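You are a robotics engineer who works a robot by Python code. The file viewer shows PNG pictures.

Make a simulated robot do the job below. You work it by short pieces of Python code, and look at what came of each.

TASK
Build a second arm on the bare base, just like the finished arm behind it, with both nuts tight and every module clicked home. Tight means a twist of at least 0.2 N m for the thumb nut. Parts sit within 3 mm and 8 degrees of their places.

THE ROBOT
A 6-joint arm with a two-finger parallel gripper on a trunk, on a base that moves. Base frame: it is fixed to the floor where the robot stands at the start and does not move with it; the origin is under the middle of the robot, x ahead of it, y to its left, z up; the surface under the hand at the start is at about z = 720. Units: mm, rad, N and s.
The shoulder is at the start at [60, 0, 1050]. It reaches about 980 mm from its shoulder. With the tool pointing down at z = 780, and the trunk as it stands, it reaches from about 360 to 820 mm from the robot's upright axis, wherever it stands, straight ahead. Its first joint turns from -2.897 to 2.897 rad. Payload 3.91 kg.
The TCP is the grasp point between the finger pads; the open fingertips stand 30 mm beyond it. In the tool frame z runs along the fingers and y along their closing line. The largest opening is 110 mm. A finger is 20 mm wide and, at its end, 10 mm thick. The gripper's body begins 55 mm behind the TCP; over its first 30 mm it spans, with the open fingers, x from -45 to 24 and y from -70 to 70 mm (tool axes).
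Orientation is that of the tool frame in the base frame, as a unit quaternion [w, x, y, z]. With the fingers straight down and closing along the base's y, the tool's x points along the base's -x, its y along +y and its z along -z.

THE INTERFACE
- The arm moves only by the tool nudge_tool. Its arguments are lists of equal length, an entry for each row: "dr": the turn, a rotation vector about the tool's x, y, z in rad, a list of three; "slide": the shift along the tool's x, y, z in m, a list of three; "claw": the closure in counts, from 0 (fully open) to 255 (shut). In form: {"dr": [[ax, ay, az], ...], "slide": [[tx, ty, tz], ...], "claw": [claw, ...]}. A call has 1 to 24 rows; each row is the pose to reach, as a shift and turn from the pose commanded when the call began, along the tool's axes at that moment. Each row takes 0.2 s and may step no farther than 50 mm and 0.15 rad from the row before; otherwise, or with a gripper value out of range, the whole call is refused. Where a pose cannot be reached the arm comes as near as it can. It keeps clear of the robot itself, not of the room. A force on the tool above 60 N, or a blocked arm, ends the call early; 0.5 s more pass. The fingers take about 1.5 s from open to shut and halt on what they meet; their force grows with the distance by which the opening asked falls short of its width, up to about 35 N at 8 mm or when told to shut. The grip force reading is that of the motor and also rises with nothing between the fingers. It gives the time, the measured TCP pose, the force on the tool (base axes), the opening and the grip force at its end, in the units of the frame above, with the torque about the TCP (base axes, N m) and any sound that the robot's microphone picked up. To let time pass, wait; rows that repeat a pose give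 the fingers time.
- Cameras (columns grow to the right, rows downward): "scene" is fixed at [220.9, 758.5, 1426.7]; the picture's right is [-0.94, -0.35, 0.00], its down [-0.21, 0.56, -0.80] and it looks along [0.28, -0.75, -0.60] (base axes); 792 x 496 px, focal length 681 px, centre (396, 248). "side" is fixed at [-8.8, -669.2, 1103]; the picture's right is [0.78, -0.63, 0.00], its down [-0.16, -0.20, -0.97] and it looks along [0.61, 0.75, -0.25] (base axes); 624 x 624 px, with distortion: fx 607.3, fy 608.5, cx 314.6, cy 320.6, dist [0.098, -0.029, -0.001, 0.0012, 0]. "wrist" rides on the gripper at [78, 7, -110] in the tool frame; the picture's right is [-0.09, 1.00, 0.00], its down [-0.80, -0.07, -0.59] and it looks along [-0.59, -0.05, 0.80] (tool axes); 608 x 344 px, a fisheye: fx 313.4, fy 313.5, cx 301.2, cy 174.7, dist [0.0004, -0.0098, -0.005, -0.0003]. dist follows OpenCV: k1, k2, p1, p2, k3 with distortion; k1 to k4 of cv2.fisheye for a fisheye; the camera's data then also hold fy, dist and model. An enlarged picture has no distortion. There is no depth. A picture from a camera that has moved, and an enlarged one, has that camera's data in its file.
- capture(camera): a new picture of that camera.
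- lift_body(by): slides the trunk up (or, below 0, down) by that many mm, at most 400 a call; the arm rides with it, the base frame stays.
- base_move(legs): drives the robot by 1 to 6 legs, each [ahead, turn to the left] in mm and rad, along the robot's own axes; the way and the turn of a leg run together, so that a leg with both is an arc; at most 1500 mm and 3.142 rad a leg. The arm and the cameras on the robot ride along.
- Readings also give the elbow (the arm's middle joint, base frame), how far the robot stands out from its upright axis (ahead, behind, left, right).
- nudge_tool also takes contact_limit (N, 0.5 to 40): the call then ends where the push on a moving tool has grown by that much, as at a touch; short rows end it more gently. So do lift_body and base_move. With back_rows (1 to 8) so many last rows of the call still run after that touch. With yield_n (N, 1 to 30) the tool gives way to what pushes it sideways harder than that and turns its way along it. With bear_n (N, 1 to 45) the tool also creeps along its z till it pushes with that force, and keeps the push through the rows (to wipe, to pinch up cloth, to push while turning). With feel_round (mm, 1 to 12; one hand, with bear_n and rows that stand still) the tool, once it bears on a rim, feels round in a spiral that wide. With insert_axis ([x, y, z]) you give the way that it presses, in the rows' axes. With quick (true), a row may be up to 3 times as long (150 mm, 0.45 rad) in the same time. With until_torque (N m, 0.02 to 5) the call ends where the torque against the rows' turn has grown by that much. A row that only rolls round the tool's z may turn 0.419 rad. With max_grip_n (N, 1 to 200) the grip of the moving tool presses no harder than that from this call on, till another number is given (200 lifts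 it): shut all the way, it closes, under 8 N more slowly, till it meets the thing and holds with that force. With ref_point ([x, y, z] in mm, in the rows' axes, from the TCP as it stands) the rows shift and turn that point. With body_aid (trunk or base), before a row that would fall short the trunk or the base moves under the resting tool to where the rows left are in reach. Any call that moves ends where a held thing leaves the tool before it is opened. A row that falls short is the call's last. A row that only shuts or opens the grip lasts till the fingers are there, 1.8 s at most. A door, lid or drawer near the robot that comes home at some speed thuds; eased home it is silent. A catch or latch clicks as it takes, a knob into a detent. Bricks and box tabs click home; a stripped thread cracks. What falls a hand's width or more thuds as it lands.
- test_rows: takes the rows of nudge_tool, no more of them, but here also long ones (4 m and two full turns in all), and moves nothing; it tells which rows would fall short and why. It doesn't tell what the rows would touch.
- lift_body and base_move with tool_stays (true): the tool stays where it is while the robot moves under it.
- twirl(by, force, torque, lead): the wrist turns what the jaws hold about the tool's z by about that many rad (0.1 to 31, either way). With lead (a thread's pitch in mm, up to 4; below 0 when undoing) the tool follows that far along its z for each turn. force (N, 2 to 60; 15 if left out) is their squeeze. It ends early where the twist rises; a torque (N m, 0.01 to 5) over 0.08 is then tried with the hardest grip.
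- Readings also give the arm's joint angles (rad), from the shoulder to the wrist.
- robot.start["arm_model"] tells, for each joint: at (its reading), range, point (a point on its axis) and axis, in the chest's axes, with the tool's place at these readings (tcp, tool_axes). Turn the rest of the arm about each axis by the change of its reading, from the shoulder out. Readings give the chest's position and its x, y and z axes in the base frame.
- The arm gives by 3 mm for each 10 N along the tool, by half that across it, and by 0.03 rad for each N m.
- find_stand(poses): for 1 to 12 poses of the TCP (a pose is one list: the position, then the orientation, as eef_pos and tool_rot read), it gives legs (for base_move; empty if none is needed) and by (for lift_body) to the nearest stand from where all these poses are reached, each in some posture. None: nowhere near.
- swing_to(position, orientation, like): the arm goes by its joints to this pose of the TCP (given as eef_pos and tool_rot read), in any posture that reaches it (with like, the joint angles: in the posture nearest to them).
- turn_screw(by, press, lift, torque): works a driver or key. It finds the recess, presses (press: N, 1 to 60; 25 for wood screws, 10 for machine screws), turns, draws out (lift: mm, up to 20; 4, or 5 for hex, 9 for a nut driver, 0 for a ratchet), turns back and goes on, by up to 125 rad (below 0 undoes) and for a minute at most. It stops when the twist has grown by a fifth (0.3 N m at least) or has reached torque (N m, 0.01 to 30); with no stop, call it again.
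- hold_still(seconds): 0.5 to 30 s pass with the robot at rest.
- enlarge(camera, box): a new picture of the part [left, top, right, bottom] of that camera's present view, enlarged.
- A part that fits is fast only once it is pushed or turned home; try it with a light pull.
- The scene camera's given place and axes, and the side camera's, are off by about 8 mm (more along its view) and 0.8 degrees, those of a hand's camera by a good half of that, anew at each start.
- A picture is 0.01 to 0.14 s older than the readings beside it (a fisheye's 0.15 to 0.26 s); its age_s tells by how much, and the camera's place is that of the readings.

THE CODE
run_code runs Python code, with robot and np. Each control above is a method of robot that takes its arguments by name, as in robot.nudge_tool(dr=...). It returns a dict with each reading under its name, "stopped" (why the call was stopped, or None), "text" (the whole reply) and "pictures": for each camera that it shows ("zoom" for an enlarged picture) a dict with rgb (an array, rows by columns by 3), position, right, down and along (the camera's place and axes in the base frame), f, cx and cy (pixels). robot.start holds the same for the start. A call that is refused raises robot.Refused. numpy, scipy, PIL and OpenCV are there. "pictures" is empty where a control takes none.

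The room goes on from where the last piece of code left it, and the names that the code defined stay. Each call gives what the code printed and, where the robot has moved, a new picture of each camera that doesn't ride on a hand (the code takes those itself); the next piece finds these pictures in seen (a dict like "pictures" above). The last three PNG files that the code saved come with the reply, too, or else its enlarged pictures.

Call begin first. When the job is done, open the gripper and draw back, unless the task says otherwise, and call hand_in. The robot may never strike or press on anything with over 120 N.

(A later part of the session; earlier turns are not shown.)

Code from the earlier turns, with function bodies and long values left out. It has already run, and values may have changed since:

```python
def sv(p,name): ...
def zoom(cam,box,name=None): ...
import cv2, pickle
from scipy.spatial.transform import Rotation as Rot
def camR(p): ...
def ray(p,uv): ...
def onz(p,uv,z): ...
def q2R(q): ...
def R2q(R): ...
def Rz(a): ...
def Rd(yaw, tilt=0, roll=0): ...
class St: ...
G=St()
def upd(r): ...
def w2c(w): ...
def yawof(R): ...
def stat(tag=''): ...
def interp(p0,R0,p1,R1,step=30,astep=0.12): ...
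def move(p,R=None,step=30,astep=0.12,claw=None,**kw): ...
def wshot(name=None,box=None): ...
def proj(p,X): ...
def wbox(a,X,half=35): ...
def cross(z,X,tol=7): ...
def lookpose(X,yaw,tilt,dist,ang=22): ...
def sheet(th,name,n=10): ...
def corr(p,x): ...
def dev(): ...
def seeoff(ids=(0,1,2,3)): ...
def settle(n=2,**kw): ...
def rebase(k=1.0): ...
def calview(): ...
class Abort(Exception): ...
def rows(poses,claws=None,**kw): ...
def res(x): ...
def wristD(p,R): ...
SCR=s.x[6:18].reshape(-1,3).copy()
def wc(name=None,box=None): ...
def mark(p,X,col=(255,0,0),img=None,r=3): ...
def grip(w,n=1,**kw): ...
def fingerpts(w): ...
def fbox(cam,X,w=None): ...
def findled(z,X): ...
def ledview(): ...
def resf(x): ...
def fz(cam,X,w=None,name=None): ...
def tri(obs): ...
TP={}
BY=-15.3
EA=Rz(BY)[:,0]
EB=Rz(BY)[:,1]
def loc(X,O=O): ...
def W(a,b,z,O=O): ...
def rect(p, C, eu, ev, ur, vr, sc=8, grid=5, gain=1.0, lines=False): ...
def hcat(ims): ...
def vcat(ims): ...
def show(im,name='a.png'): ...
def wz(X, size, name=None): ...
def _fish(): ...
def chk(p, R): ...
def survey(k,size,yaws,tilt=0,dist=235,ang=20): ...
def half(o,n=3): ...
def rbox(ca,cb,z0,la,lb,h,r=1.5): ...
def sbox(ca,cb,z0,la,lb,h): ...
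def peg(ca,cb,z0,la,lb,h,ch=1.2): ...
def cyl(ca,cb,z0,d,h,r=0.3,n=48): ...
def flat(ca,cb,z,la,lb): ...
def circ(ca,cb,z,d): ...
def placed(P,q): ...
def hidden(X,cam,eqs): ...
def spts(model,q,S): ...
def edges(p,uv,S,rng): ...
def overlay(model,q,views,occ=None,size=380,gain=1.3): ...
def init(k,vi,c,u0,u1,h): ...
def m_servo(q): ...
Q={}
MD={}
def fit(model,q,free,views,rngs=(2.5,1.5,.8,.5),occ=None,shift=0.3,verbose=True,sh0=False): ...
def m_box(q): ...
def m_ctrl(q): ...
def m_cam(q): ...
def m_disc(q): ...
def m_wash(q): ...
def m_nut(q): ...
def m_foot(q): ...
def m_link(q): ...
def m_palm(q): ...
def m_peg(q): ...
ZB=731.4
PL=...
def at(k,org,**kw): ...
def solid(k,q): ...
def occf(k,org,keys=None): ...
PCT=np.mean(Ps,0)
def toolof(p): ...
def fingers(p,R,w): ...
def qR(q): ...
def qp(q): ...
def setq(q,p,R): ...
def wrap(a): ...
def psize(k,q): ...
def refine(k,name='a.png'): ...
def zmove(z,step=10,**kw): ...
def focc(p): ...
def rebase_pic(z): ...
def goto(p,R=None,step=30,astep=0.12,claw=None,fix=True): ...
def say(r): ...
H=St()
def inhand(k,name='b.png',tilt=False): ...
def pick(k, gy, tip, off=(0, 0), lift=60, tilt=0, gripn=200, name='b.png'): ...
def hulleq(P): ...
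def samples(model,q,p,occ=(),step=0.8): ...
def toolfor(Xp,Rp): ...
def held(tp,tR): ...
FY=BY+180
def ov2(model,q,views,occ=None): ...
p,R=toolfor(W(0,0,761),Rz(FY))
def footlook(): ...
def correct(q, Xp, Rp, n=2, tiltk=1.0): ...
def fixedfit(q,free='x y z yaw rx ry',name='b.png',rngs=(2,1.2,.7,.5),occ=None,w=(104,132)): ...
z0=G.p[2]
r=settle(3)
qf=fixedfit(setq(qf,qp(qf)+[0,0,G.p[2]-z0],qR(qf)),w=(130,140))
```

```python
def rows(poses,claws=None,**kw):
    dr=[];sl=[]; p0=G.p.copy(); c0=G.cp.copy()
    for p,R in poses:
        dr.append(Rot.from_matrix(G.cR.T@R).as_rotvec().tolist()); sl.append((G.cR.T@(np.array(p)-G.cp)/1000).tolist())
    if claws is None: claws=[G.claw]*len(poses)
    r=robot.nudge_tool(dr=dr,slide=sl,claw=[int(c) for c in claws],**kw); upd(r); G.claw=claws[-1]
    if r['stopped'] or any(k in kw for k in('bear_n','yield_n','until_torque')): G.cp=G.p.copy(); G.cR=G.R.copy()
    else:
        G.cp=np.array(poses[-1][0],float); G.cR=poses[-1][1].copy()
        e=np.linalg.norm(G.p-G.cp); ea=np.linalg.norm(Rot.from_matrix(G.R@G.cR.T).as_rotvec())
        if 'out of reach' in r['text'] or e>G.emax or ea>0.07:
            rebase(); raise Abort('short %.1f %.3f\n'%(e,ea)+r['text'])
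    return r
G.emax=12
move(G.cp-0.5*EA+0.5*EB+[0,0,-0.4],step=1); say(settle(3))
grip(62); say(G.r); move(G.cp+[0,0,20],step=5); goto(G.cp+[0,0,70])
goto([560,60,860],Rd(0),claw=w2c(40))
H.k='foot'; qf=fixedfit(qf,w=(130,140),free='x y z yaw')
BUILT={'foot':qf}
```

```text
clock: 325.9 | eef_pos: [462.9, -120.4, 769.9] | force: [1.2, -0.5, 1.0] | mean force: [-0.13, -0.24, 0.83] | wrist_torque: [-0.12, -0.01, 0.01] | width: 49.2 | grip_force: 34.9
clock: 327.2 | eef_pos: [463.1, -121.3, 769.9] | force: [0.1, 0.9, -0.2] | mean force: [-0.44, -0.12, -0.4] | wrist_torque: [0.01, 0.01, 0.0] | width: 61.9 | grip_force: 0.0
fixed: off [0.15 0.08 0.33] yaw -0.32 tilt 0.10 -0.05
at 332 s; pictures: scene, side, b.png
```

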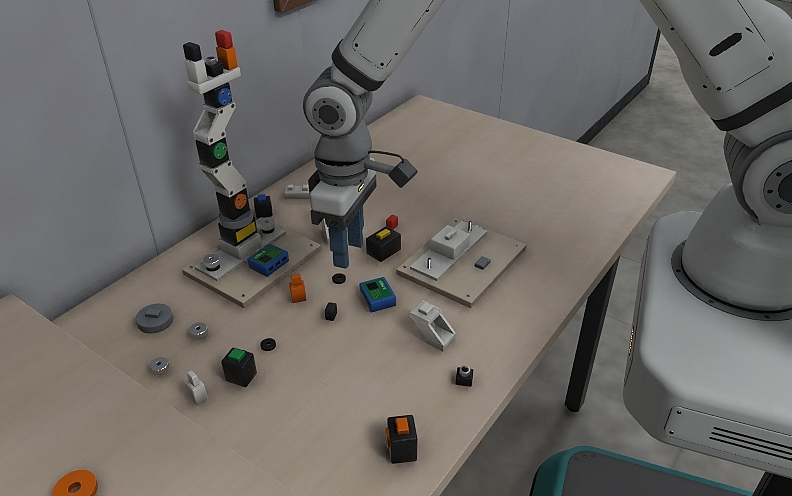

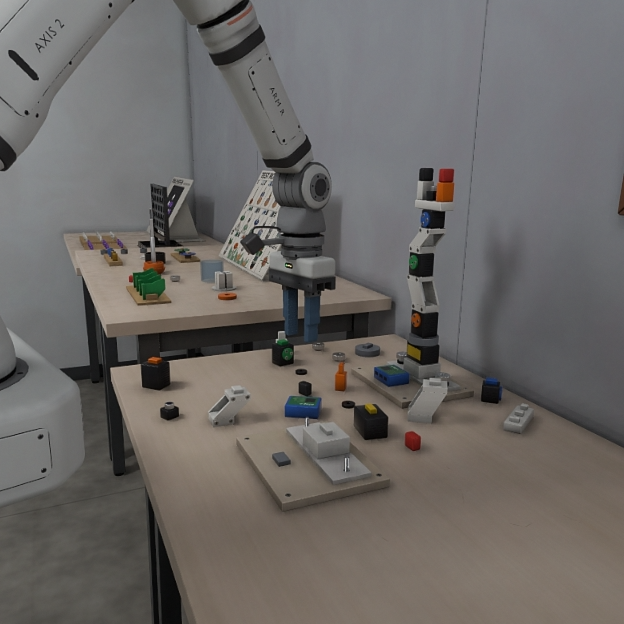

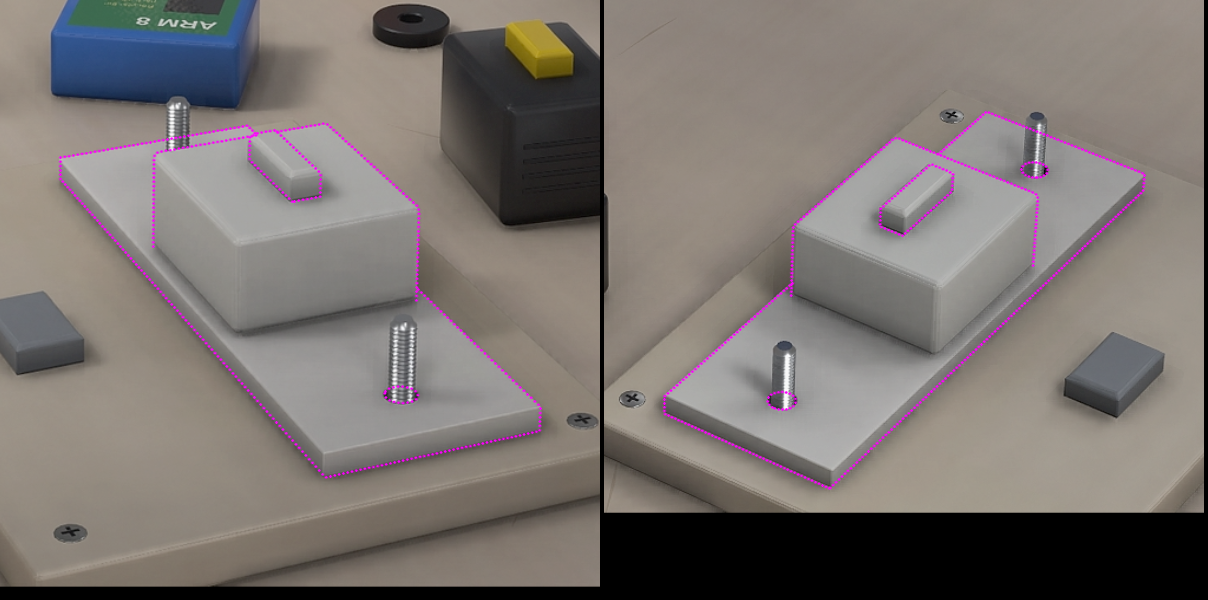

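```python
def pick(k,gy,tip,off=(0,0),lift=60,tilt=0,gripn=200,name='b.png',touch=False):
    q,z=refine(k,None); rebase_pic(z); R=Rd(gy+wrap(q['yaw']-Q[k]['yaw']),tilt)
    X=qp(q)+Rz(q['yaw'])@[off[0],off[1],tip]-30*R[:,2]
    top=X-R[:,2]*((G.cp[2]-X[2])/-R[2,2]); move(top,R); mid=X-R[:,2]*12; r=move(mid,R,step=10)
    if r['stopped']: raise Abort(r['text'])
    settle(); q,z=refine(k,None); tp,tR=toolof(z); X2=qp(q)+Rz(q['yaw'])@[off[0],off[1],tip]-30*tR[:,2]; d=X2-tp; d-=tR[:,2]*(d@tR[:,2]-12); d[2]=0 if tilt==0 else d[2]
    print('lateral fix',d); X=X+d
    if np.linalg.norm(d)>4: raise Abort('large fix')
    move(mid+d,R)
    if touch:
        r=move(X-[0,0,tip+3],R,step=1.2,contact_limit=3); print('touch at',G.p,r['stopped'] is not None)
        if not r['stopped']: raise Abort('no table')
        move(G.cp+[0,0,tip],None)
    else:
        r=move(X,R,step=3,contact_limit=6)
        if r['stopped']: raise Abort(r['text'])
    settle(); q2,z=refine(k,None); tp,tR=toolof(z); print('part in tool',tR.T@(qp(q2)-tp))
    H.k=k; H.p=tR.T@(qp(q2)-tp); H.R=Rd(yawof(tR),tilt).T@qR(q2)
    r=rows([(G.cp,G.cR)],[255],max_grip_n=gripn); r=settle(3); say(r)
    if tilt==0: H.p[1]=-(H.R@np.array([off[0],off[1],0]))[1]
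    r=move(G.cp+[0,0,6],step=2); r=move(G.cp+[0,0,lift-6],step=12); r=settle(3); say(r)
    return inhand(k,name)
k='wash2'; goto([Q[k]['x'],Q[k]['y'],860],Rd(0),claw=w2c(36)); goto([Q[k]['x'],Q[k]['y'],800],Rd(0))
q,z=pick(k,0,0.8,touch=True,gripn=20)
```

```text
wash2 refined [609.13  -0.99 719.4 ] d [-0.46  0.17] yaw -10.58 d 0.00
wash2 refined [608.82  -1.14 719.4 ] d [-0.76  0.02] yaw -10.58 d 0.00
lateral fix [-0.65 -0.43  0.  ]
STOP stopped in row 13: the force on the tool changed by as much as was asked; the commanded pose now lies on the row's line, as far along as the tool got
touch at [608.2  -1.2 751.1] True
wash2 refined [609.89  -0.75 719.4 ] d [0.31 0.41] yaw -10.58 d 0.00
part in tool [ 0.27  0.2  31.36]
clock: 343.8 | eef_pos: [607.7, -1.0, 751.4] | force: [-0.4, -0.1, 1.1] | mean force: [0.31, -0.34, 0.77] | wrist_torque: [0.01, -0.02, -0.01] | width: 20.9 | grip_force: 20.3
clock: 346.7 | eef_pos: [609.5, -2.3, 809.5] | force: [0.1, 0.2, -0.1] | mean force: [-0.24, -0.18, 0.21] | wrist_torque: [0.01, -0.02, -0.02] | width: 20.9 | grip_force: 20.8
in hand [-0.35  0.7  31.36] moved [0.62 0.7 ] dyaw 0.00 tilt 0.02 -0.11
at 347 s; pictures: scene, side, b.png
```

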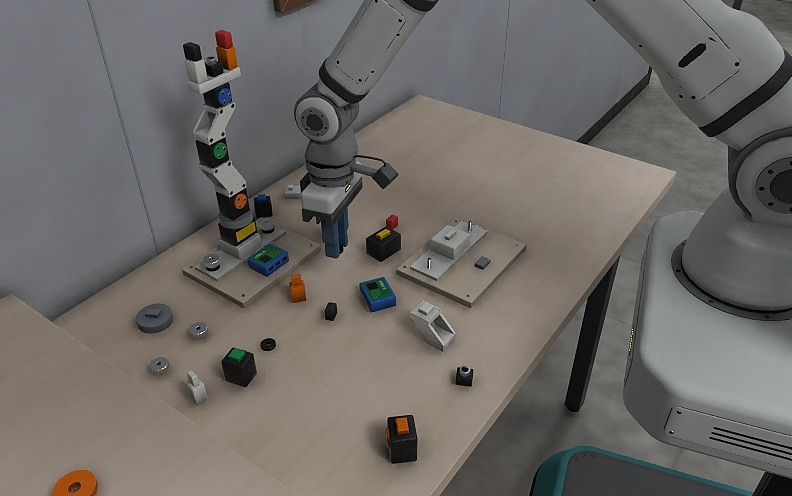

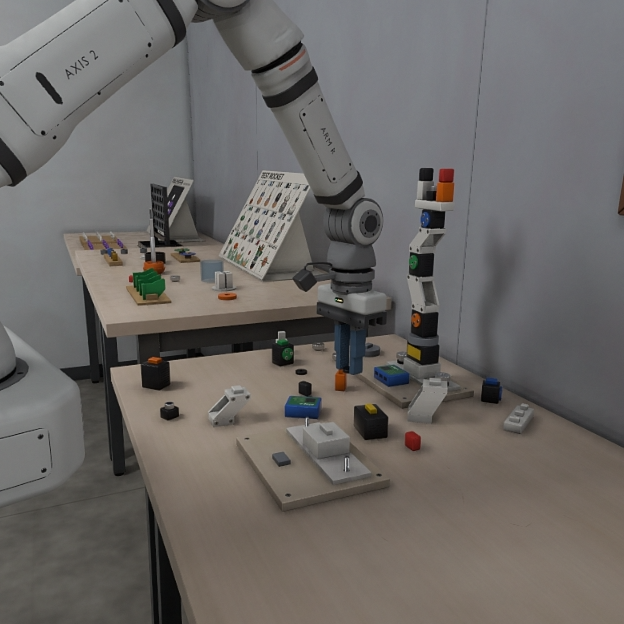

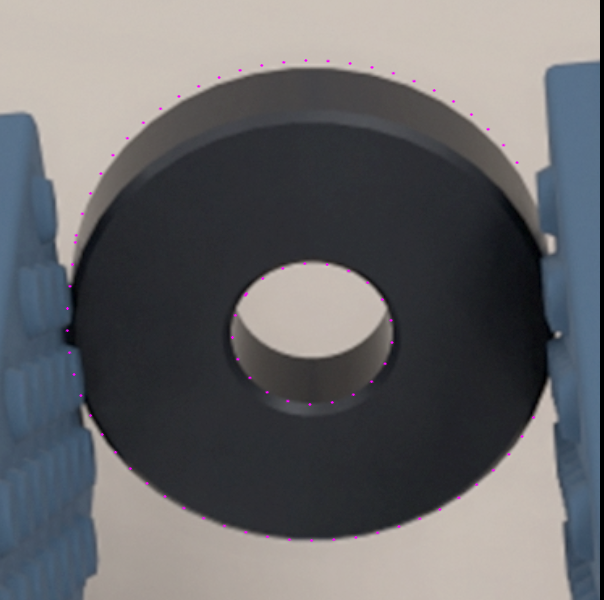

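```python
PCT=PCT-[0,0.6,0]; H.p[1]-=0.6
def stud(i): return TP['stud%d'%i]
def hover(k,X,ty,tilt=0,safe=860):
    # carry the held part to X with the tool at yaw ty
    R=Rd(ty,tilt); p=np.array(X)-R@H.p; zs=max(safe,p[2]+25)
    if G.cp[2]<zs: move([G.cp[0],G.cp[1],zs])
    goto([p[0],p[1],zs],R); move(p+[0,0,12],R,step=15); r=move(p,R,step=4,contact_limit=5)
    if r['stopped']: raise Abort(r['text'])
    settle(); return held(p,R)
H.R=Rd(0).T
q=hover('wash2',W(0,-62,761),BY+90); stat(); q['rx']=q['ry']=0
qf=fixedfit(q,free='x y z'); wz(W(0,-62,755),60,'a.png')
```

```text
p [ 445.8 -178.7  791.7] yaw 74.63 z [-0.002, 0.006, -1.0] F [0.1, -0.3, 0.2] T [-0.02, 0.0, -0.01] w 20.9 g 20.1 stop None {}
fixed: off [ 0.2   1.63 22.48] yaw -90.00 tilt 0.00 0.00
at 354 s; pictures: scene, side, b.png, a.png
```

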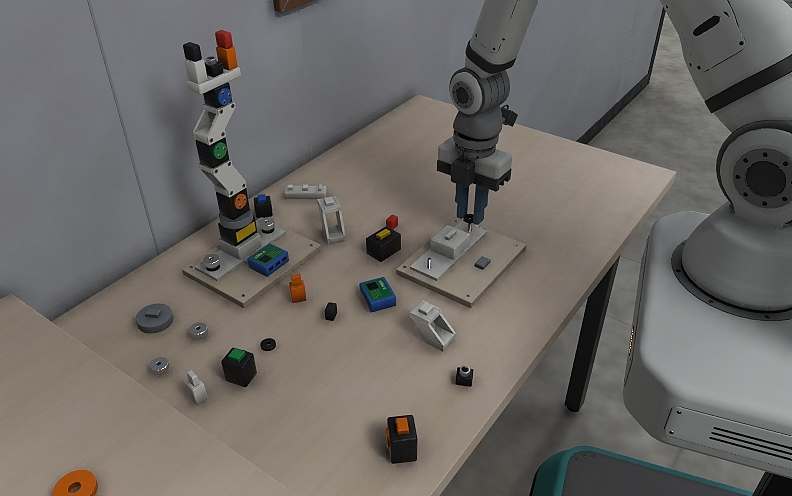

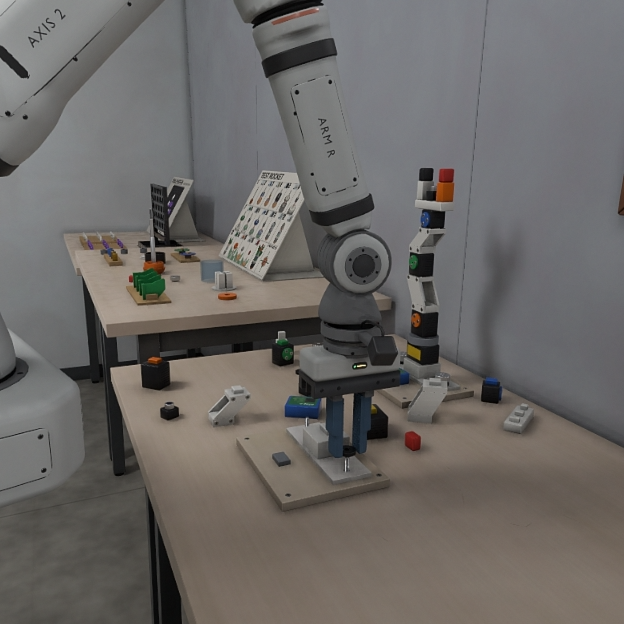

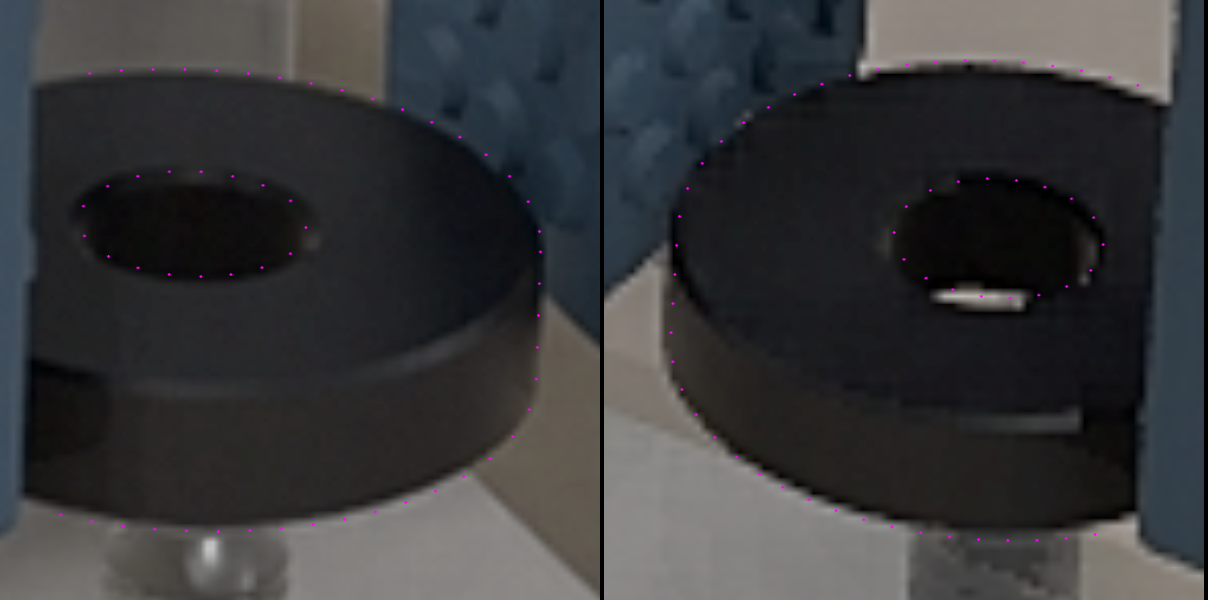

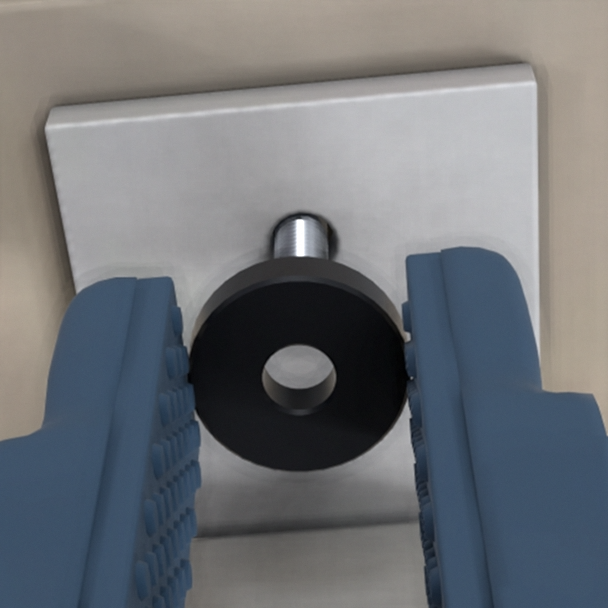

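```python
for k in('wash1','wash2'): Q[k]['h']=4.6
def align(q,Xp,Rp=None,free='x y z',tol=0.3,ytol=0.35,n=5,occ=None,up=4,w=(104,132),tiltk=1.0):
    for i in range(n):
        e=np.array(Xp)-qp(q); R1=qR(q) if Rp is None else Rp; rv=Rot.from_matrix(R1@qR(q).T).as_rotvec()*[tiltk,tiltk,1]
        if i and np.hypot(*e[:2])<tol and abs(np.degrees(rv[2]))<ytol: break
        g=1.0 if i==0 else 0.8; e[:2]*=g; dR=Rot.from_rotvec(rv*g).as_matrix()
        o=G.cR@H.p; p=G.cp+o+e-dR@o; R=dR@G.cR
        r=rows([(p+[0,0,up],R),(p+[0,0,up],R),(p+[0,0,up/2],R),(p,R),(p,R),(p,R)])
        if r['stopped']: raise Abort(r['text'])
        settle(2); q=fixedfit(setq(q,qp(q)+e,dR@qR(q)),free,rngs=(1.5,1,.6,.5),occ=occ,w=w)
    return q
qf=align(qf,W(0,-61.9,758.5))
z0=G.p[2]; r=move(G.cp+[0,0,-25],step=1.5,contact_limit=4); say(r); print(G.p[2]-z0); settle()
qf=fixedfit(setq(qf,qp(qf)+[0,0,G.p[2]-z0],qR(qf)),'x y z',name=None); show(hcat([fz('side',qp(qf))['rgb'],fz('scene',qp(qf))['rgb']]),'a.png')
```

```text
fixed: off [-0.48  1.   22.03] yaw -90.00 tilt 0.00 0.00
fixed: off [-0.32 -0.46 20.4 ] yaw -90.00 tilt 0.00 0.00
fixed: off [ 0.58  0.18 22.05] yaw -90.00 tilt 0.00 0.00
fixed: off [-0.42  0.32 20.22] yaw -90.00 tilt 0.00 0.00
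fixed: off [ 0.03  0.36 20.87] yaw -90.00 tilt 0.00 0.00
STOP stopped in row 16: the force on the tool changed by as much as was asked; the commanded pose now lies on the row's line, as far along as the tool got
clock: 366.3 | eef_pos: [445.1, -180.1, 768.9] | force: [-0.2, 0.5, -0.1] | wrist_torque: [0.02, -0.02, 0.0] | width: 20.9 | grip_force: 20.7 | stopped in row 16: the force on the tool changed by as much as was asked; the commanded pose now lies on the row's line, as far along as the tool got
-20.300000000000068
fixed: off [-0.46 -0.06  0.37] yaw -90.00 tilt 0.00 0.00
at 367 s; pictures: scene, side, b.png, a.png
```

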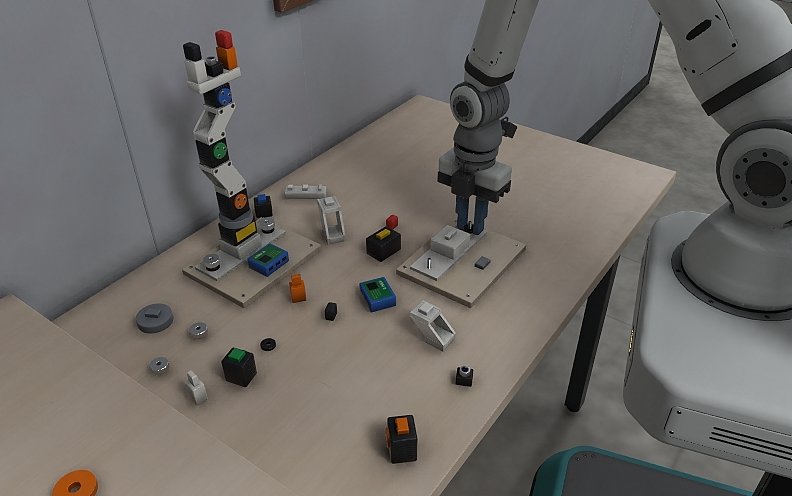

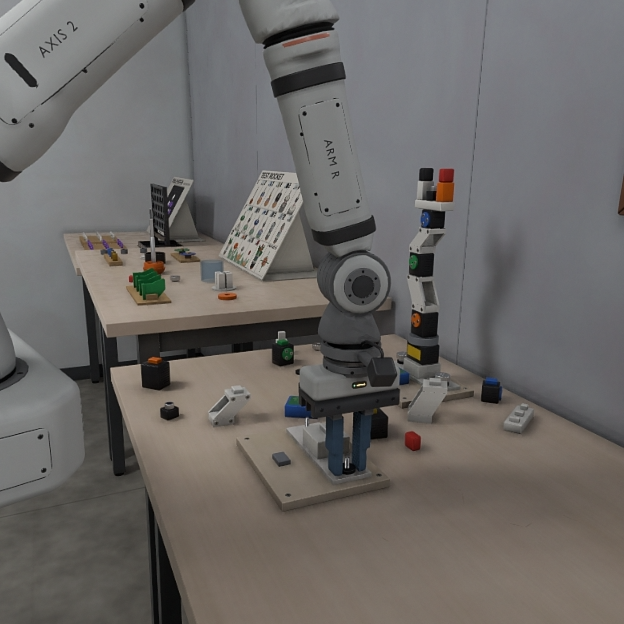

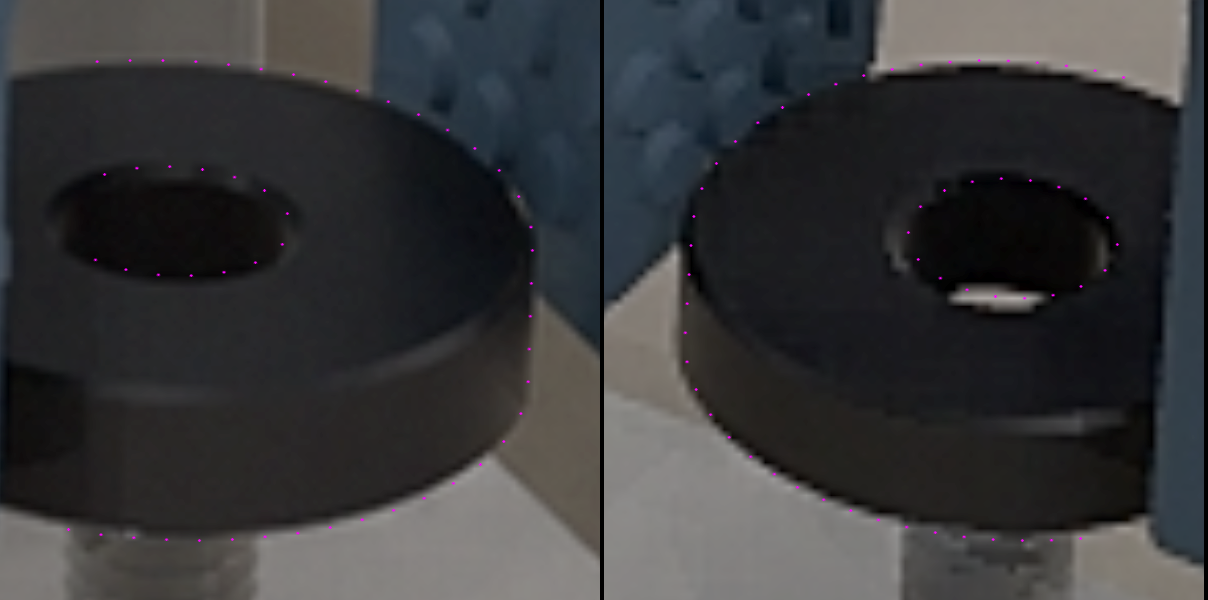

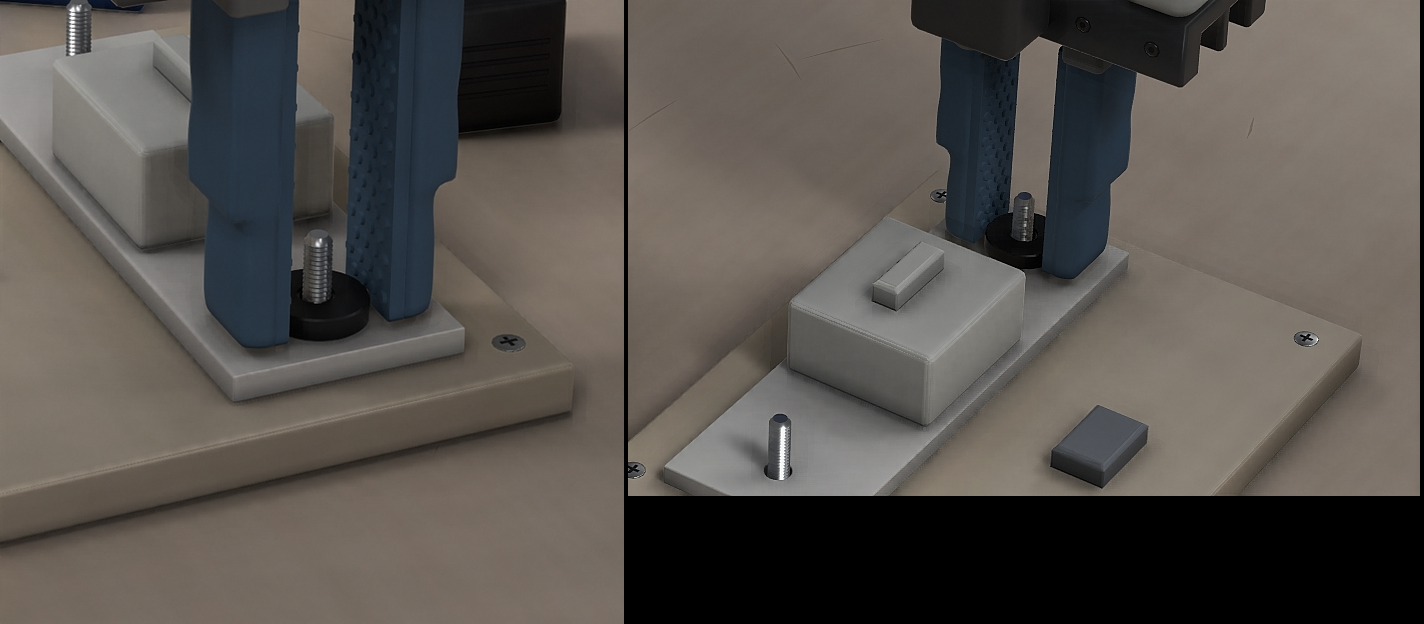

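```python
def release(w,up=25,up2=60):
    grip(w); r=move(G.cp+[0,0,up],step=5,contact_limit=8)
    if r['stopped']: raise Abort(r['text'])
    goto(G.cp+[0,0,up2])
release(32); BUILT['wash2']=qf
k='wash1'; goto([Q[k]['x'],Q[k]['y'],860],Rd(10),claw=w2c(34)); goto([Q[k]['x'],Q[k]['y'],805])
q,z=pick(k,10,0.8,touch=True,gripn=20,name='a.png')
H.R=Rd(0).T
q=hover(k,W(0,62,761),BY+90); q['rx']=q['ry']=0
qf=fixedfit(q,free='x y z'); qf=align(qf,W(0,61.9,758.5),tol=.45)
```

```text
wash1 refined [643.45 167.24 719.4 ] d [-0.15 -0.08] yaw -0.49 d 0.00
wash1 refined [643.59 168.18 719.4 ] d [-0.02  0.85] yaw -0.49 d 0.00
lateral fix [0.89 0.47 0.  ]
STOP stopped in row 14: the force on the tool changed by as much as was asked; the commanded pose now lies on the row's line, as far along as the tool got
touch at [642.7 167.3 750.3] True
wash1 refined [643.31 166.97 719.4 ] d [-0.29 -0.35] yaw -0.49 d 0.00
part in tool [ 0.13 -0.41 32.02]
clock: 386.0 | eef_pos: [643.8, 167.0, 750.0] | force: [-0.3, -0.5, -0.5] | mean force: [-0.16, -0.25, -0.04] | wrist_torque: [-0.02, 0.02, -0.03] | width: 20.7 | grip_force: 20.3
clock: 389.1 | eef_pos: [645.0, 167.8, 810.1] | force: [1.3, 0.7, 0.5] | mean force: [0.07, 0.07, -0.02] | wrist_torque: [-0.02, 0.03, 0.0] | width: 20.7 | grip_force: 20.8
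in hand [ 0.04 -0.05 32.02] moved [ 0.1  -0.04] dyaw 0.00 tilt -0.10 -0.21
fixed: off [ 0.53 -0.8  24.97] yaw -90.00 tilt 0.00 0.00
fixed: off [ 0.21  0.16 20.82] yaw -90.00 tilt 0.00 0.00
at 397 s; pictures: scene, side, a.png, b.png
```

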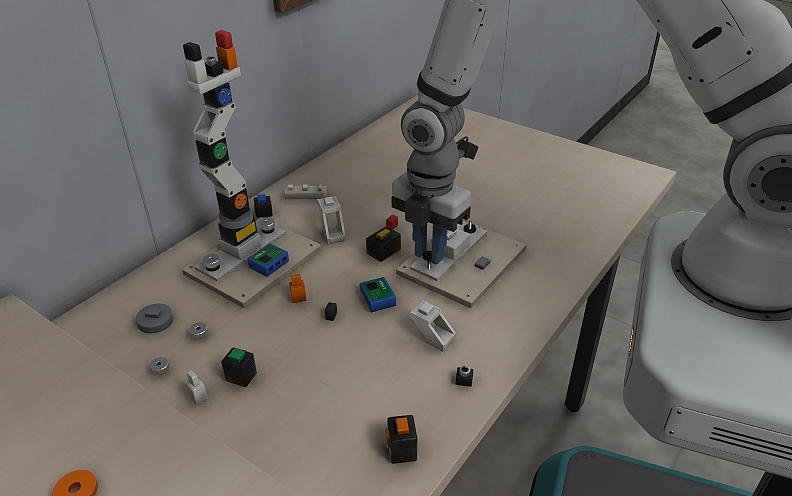

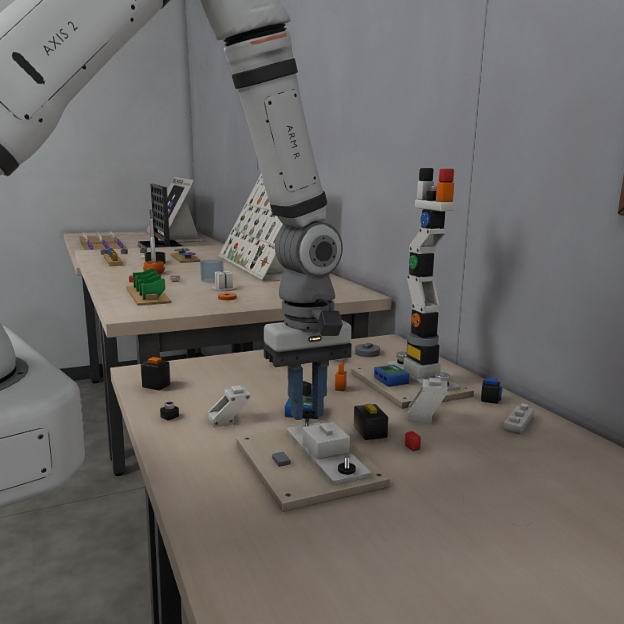

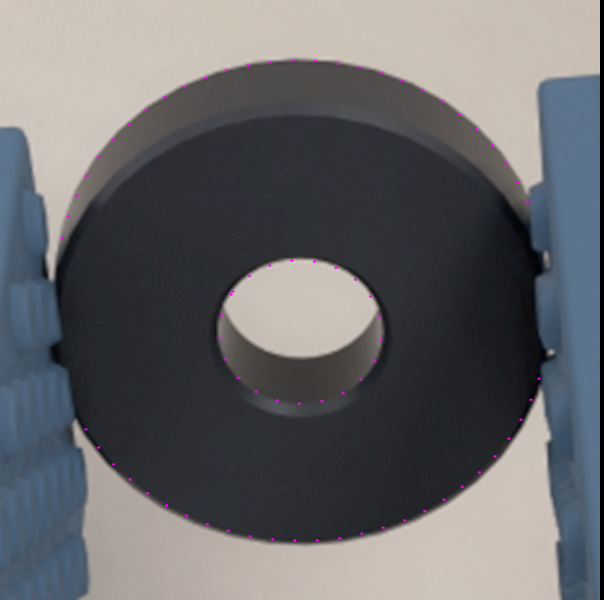

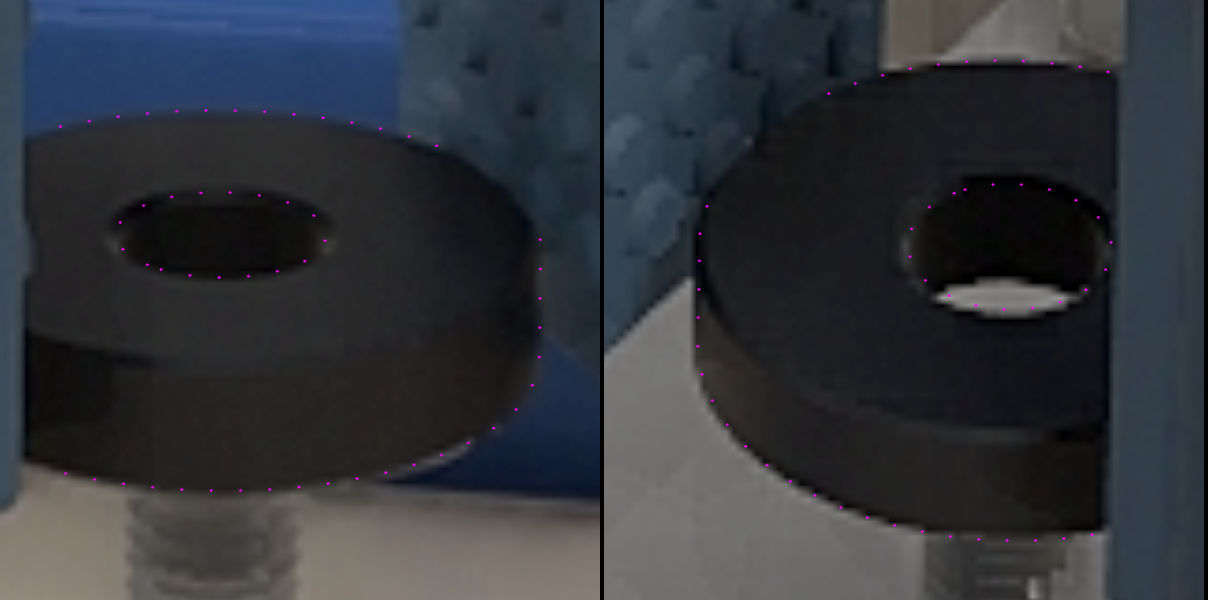

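```python
z0=G.p[2]; r=move(G.cp+[0,0,-25],step=1.5,contact_limit=4); print(G.p[2]-z0); settle()
qf=fixedfit(setq(qf,qp(qf)+[0,0,G.p[2]-z0],qR(qf)),'x y z',name=None)
if abs(qf['z']-ZB-6)<1.2:
    release(32); BUILT['wash1']=qf
    k='nut1'; goto([620,150,860],Rd(15),claw=w2c(38)); goto([Q[k]['x'],Q[k]['y'],815])
    show(hcat([fz('side',W(0,0,740),130)['rgb'],fz('scene',W(0,0,740),150)['rgb']]),'a.png')
    q,z=pick(k,15,1.5,touch=True,gripn=25,name='b.png')
```

```text
STOP stopped in row 16: the force on the tool changed by as much as was asked; the commanded pose now lies on the row's line, as far along as the tool got
-19.700000000000045
fixed: off [0.75 0.35 0.57] yaw -90.00 tilt 0.00 0.00
nut1 refined [748.94 180.92 719.4 ] d [ 0.06 -0.57] yaw 5.43 d 0.00
nut1 refined [748.69 182.59 719.4 ] d [-0.19  1.09] yaw 5.43 d 0.00
lateral fix [-0.99 -0.59  0.  ]
STOP stopped in row 14: the force on the tool changed by as much as was asked; the commanded pose now lies on the row's line, as far along as the tool got
touch at [748.  182.1 750.3] True
nut1 refined [749.66 181.05 719.4 ] d [ 0.77 -0.44] yaw 5.43 d 0.00
part in tool [-0.3  -0.2  31.05]
clock: 420.0 | eef_pos: [748.0, 182.0, 749.9] | force: [0.0, 0.2, 0.1] | mean force: [-0.1, -0.13, 0.5] | wrist_torque: [-0.05, 0.02, 0.0] | width: 23.7 | grip_force: 23.0
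clock: 423.1 | eef_pos: [748.5, 180.7, 811.3] | force: [0.9, -0.7, -0.5] | mean force: [-0.08, 0.13, -0.3] | wrist_torque: [0.0, 0.02, 0.01] | width: 23.7 | grip_force: 22.2
in hand [-0.3   0.08 31.05] moved [-0.02  0.08] dyaw 0.00 tilt 0.14 -0.02
at 423 s; pictures: scene, side, a.png, b.png
```

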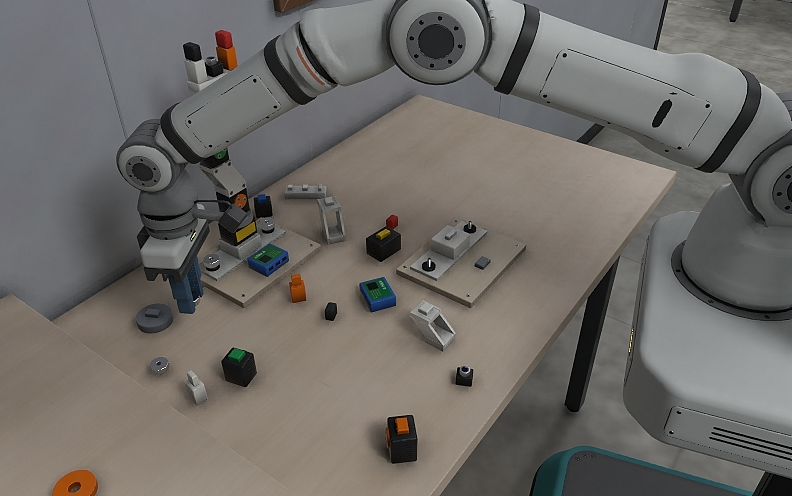

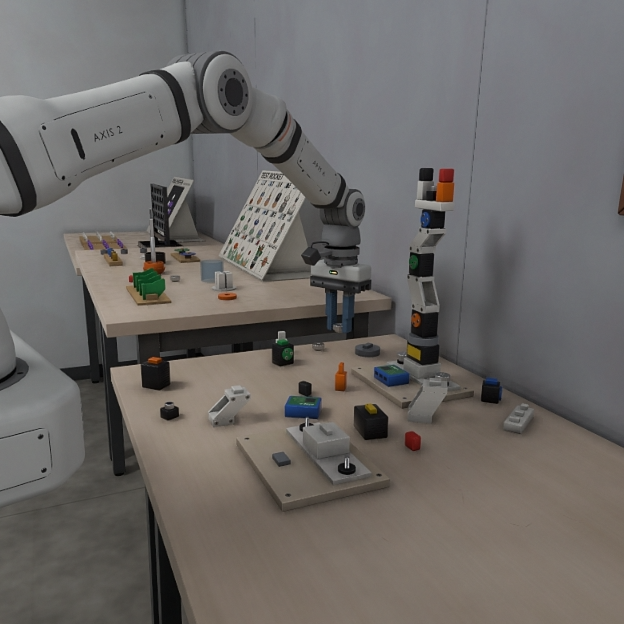

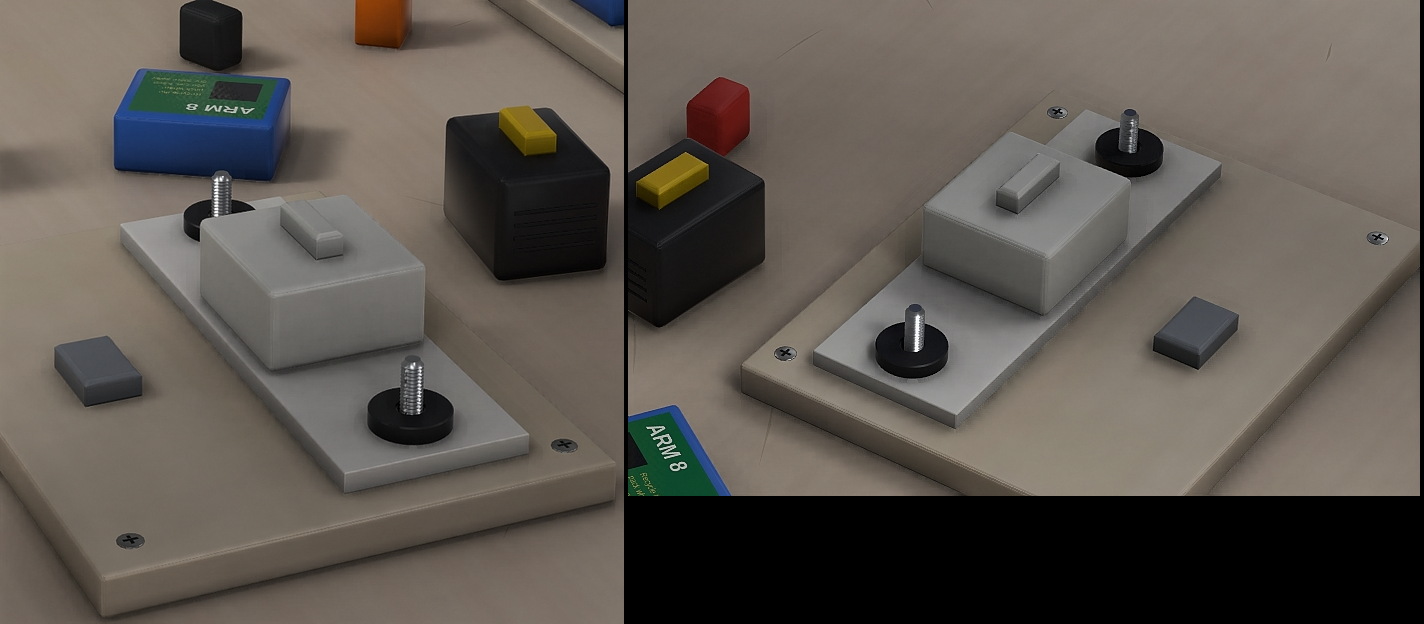

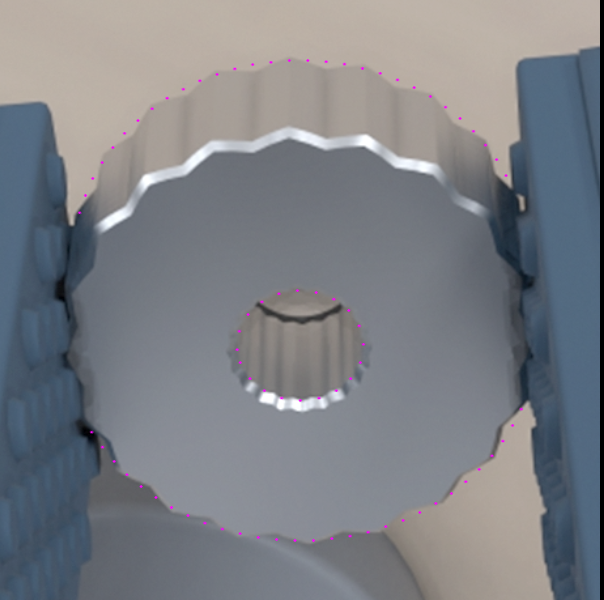

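```python
H.R=Rd(0).T; move([620,150,860])
q=hover(k,W(0,62,761),BY+90); q['rx']=q['ry']=0
qf=fixedfit(q,free='x y z'); qf=align(qf,W(0,61.9,758.5),tol=.3); stat(); print(dev())
z=fz('side',stud(2),104); c=proj(z,stud(2)); s_=z['f']/((stud(2)-z['position'])@z['along'])
prof=np.array([cv2.getRectSubPix(z['rgb'][...,1].astype(np.float32),(5,1),tuple(map(float,proj(z,stud(2)-[0,0,h])))).mean() for h in np.arange(2,12,.1)]); prof-=prof.mean()
fs=np.arange(.5,1.6,.01); print('pitch',1/fs[np.argmax([abs((prof*np.exp(2j*np.pi*f*np.arange(2,12,.1))).sum()) for f in fs])])
```

```text
fixed: off [-0.33 -0.03 19.04] yaw -90.00 tilt 0.00 0.00
fixed: off [ 0.05  0.14 15.8 ] yaw -90.00 tilt 0.00 0.00
 p [477.  -60.7 789.1] yaw 74.89 z [0.0, 0.003, -1.0] F [0.0, -0.7, -0.7] T [-0.02, 0.0, -0.03] w 23.7 g 23.2 stop None {}
([-1.0, -0.6, 0.3], [0.0028, -0.0004, 0.0032])
pitch 1.0204081632653057
at 432 s; pictures: scene, side, b.png
```

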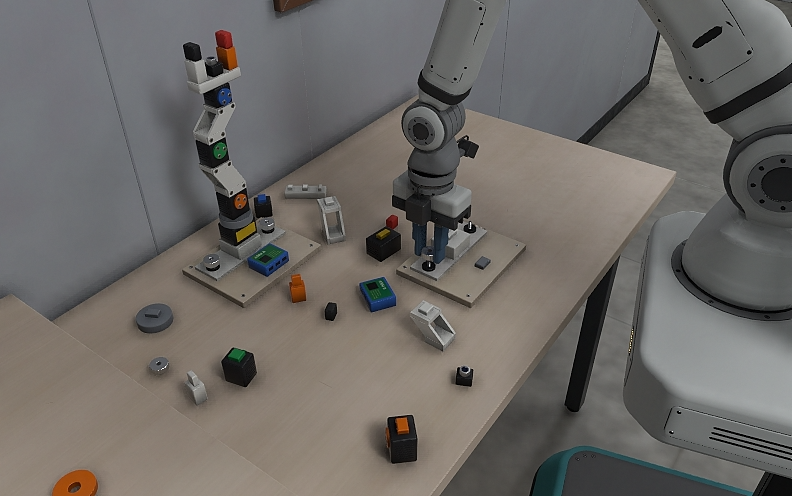

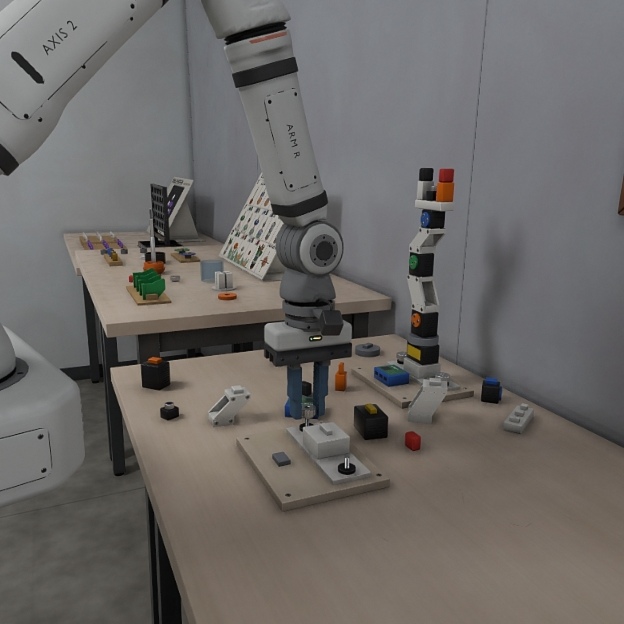

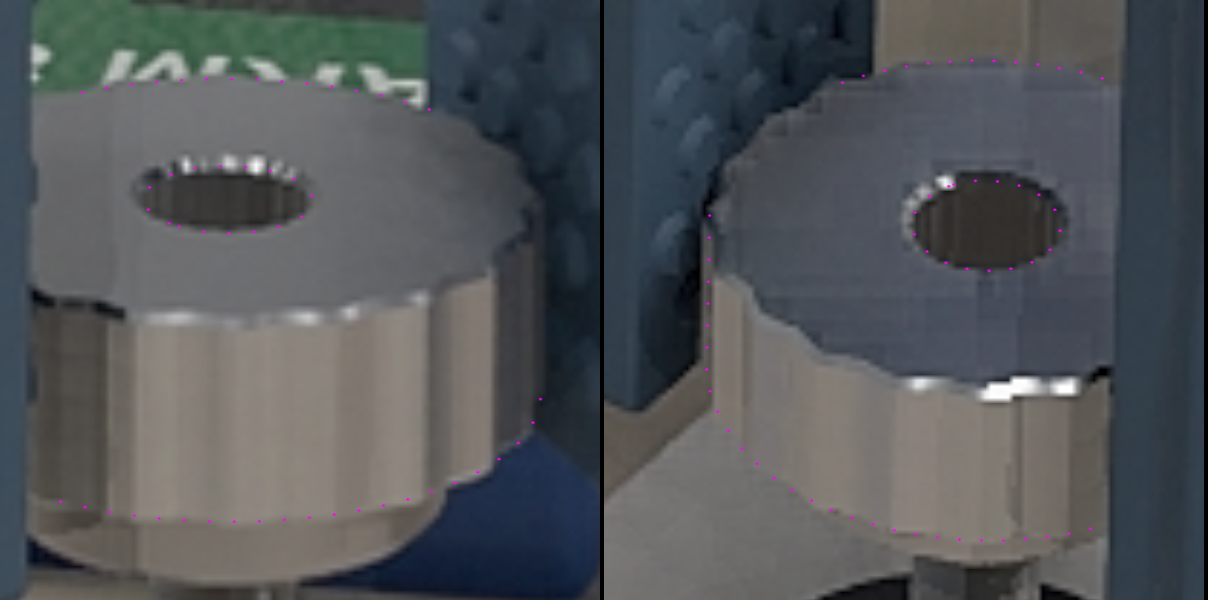

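```python
z0=G.p[2]; r=move(G.cp+[0,0,-10],step=0.7,contact_limit=4); say(r); print(G.p[2]-z0); say(settle(3))
qf=fixedfit(setq(qf,qp(qf)+[0,0,G.p[2]-z0],qR(qf)),'x y z'); print(qf['z'])
```

```text
clock: 435.4 | eef_pos: [479.1, -61.1, 780.4] | force: [-0.6, 0.0, -0.3] | wrist_torque: [0.03, -0.01, 0.03] | width: 23.7 | grip_force: 22.8
-8.700000000000045
clock: 436.1 | eef_pos: [479.2, -61.1, 780.4] | force: [-0.2, 0.3, -0.3] | mean force: [-0.08, -0.01, -0.31] | wrist_torque: [-0.01, 0.03, 0.03] | width: 23.7 | grip_force: 22.4
fixed: off [0.55 0.12 6.49] yaw -90.00 tilt 0.00 0.00
749.1946204828566
at 436 s; pictures: scene, side, b.png
```

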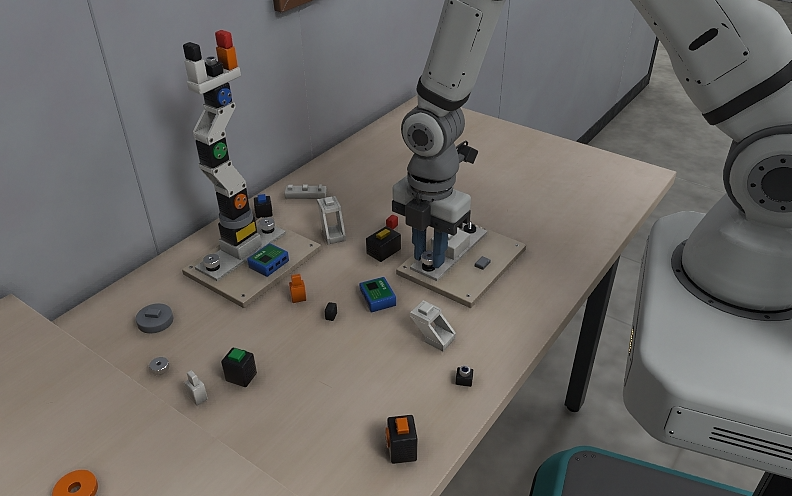

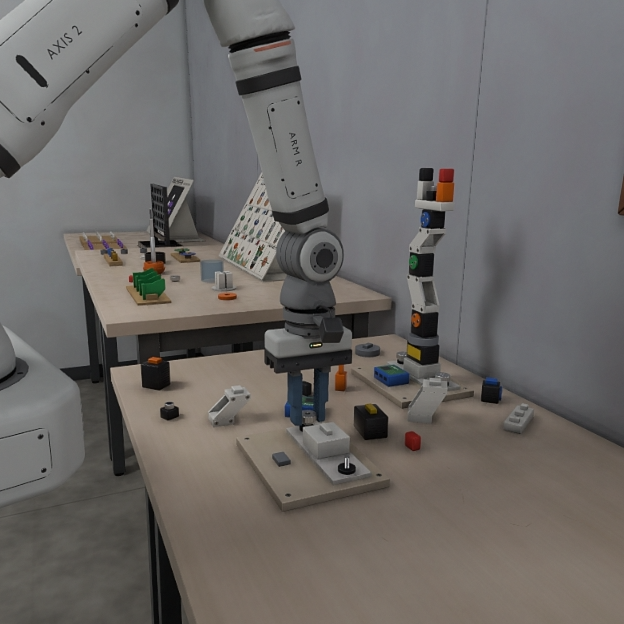

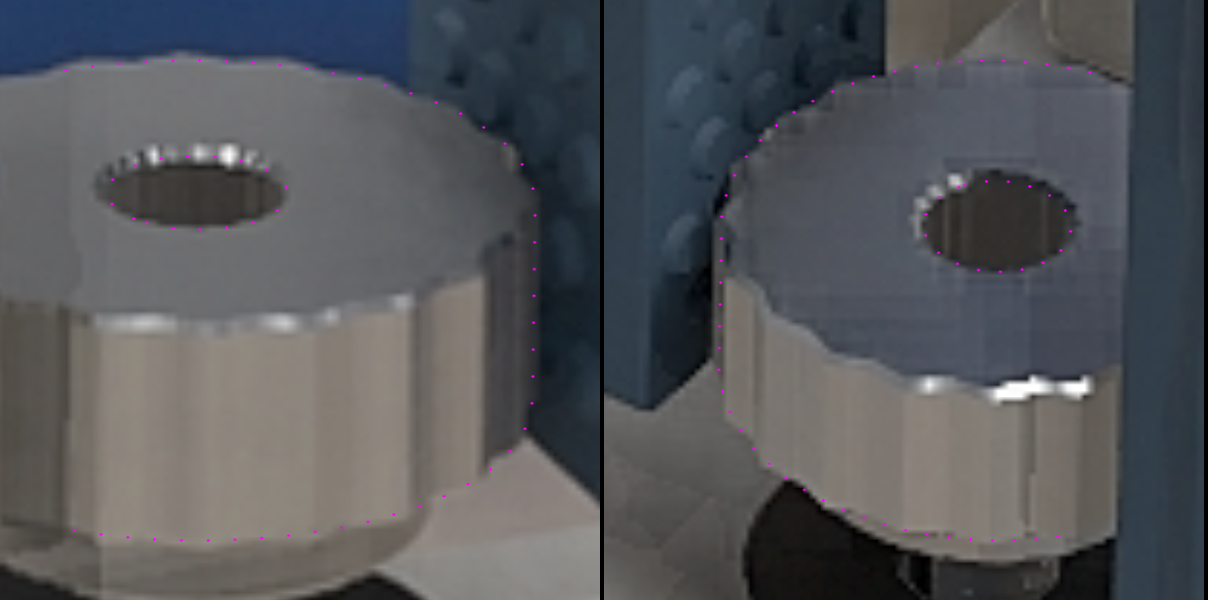

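```python
z0=G.p[2]; r=move(G.cp-0.3*EA+[0,0,-8],step=0.6,contact_limit=4); say(r); print(G.p[2]-z0); say(settle(3))
qf=fixedfit(setq(qf,qp(qf)+[0,0,G.p[2]-z0],qR(qf)),'x y z'); print(qf['z']); print(G.r["joints allow a turn about the tool's z of"])
```

```text
STOP stopped in row 4: the force on the tool changed by as much as was asked; the commanded pose now lies on the row's line, as far along as the tool got
clock: 437.5 | eef_pos: [477.2, -61.0, 777.3] | force: [-0.4, 0.3, 0.5] | wrist_torque: [0.01, 0.08, -0.01] | width: 23.7 | grip_force: 23.0 | stopped in row 4: the force on the tool changed by as much as was asked; the commanded pose now lies on the row's line, as far along as the tool got
-3.1000000000000227
clock: 438.1 | eef_pos: [477.2, -61.0, 777.3] | force: [-0.1, 0.0, 0.6] | mean force: [-0.21, 0.02, 0.78] | wrist_torque: [0.01, 0.06, -0.02] | width: 23.7 | grip_force: 22.6
fixed: off [0.07 0.09 4.08] yaw -90.00 tilt 0.00 0.00
746.776271969867
[4.363, -1.571]
at 438 s; pictures: scene, side, b.png
```

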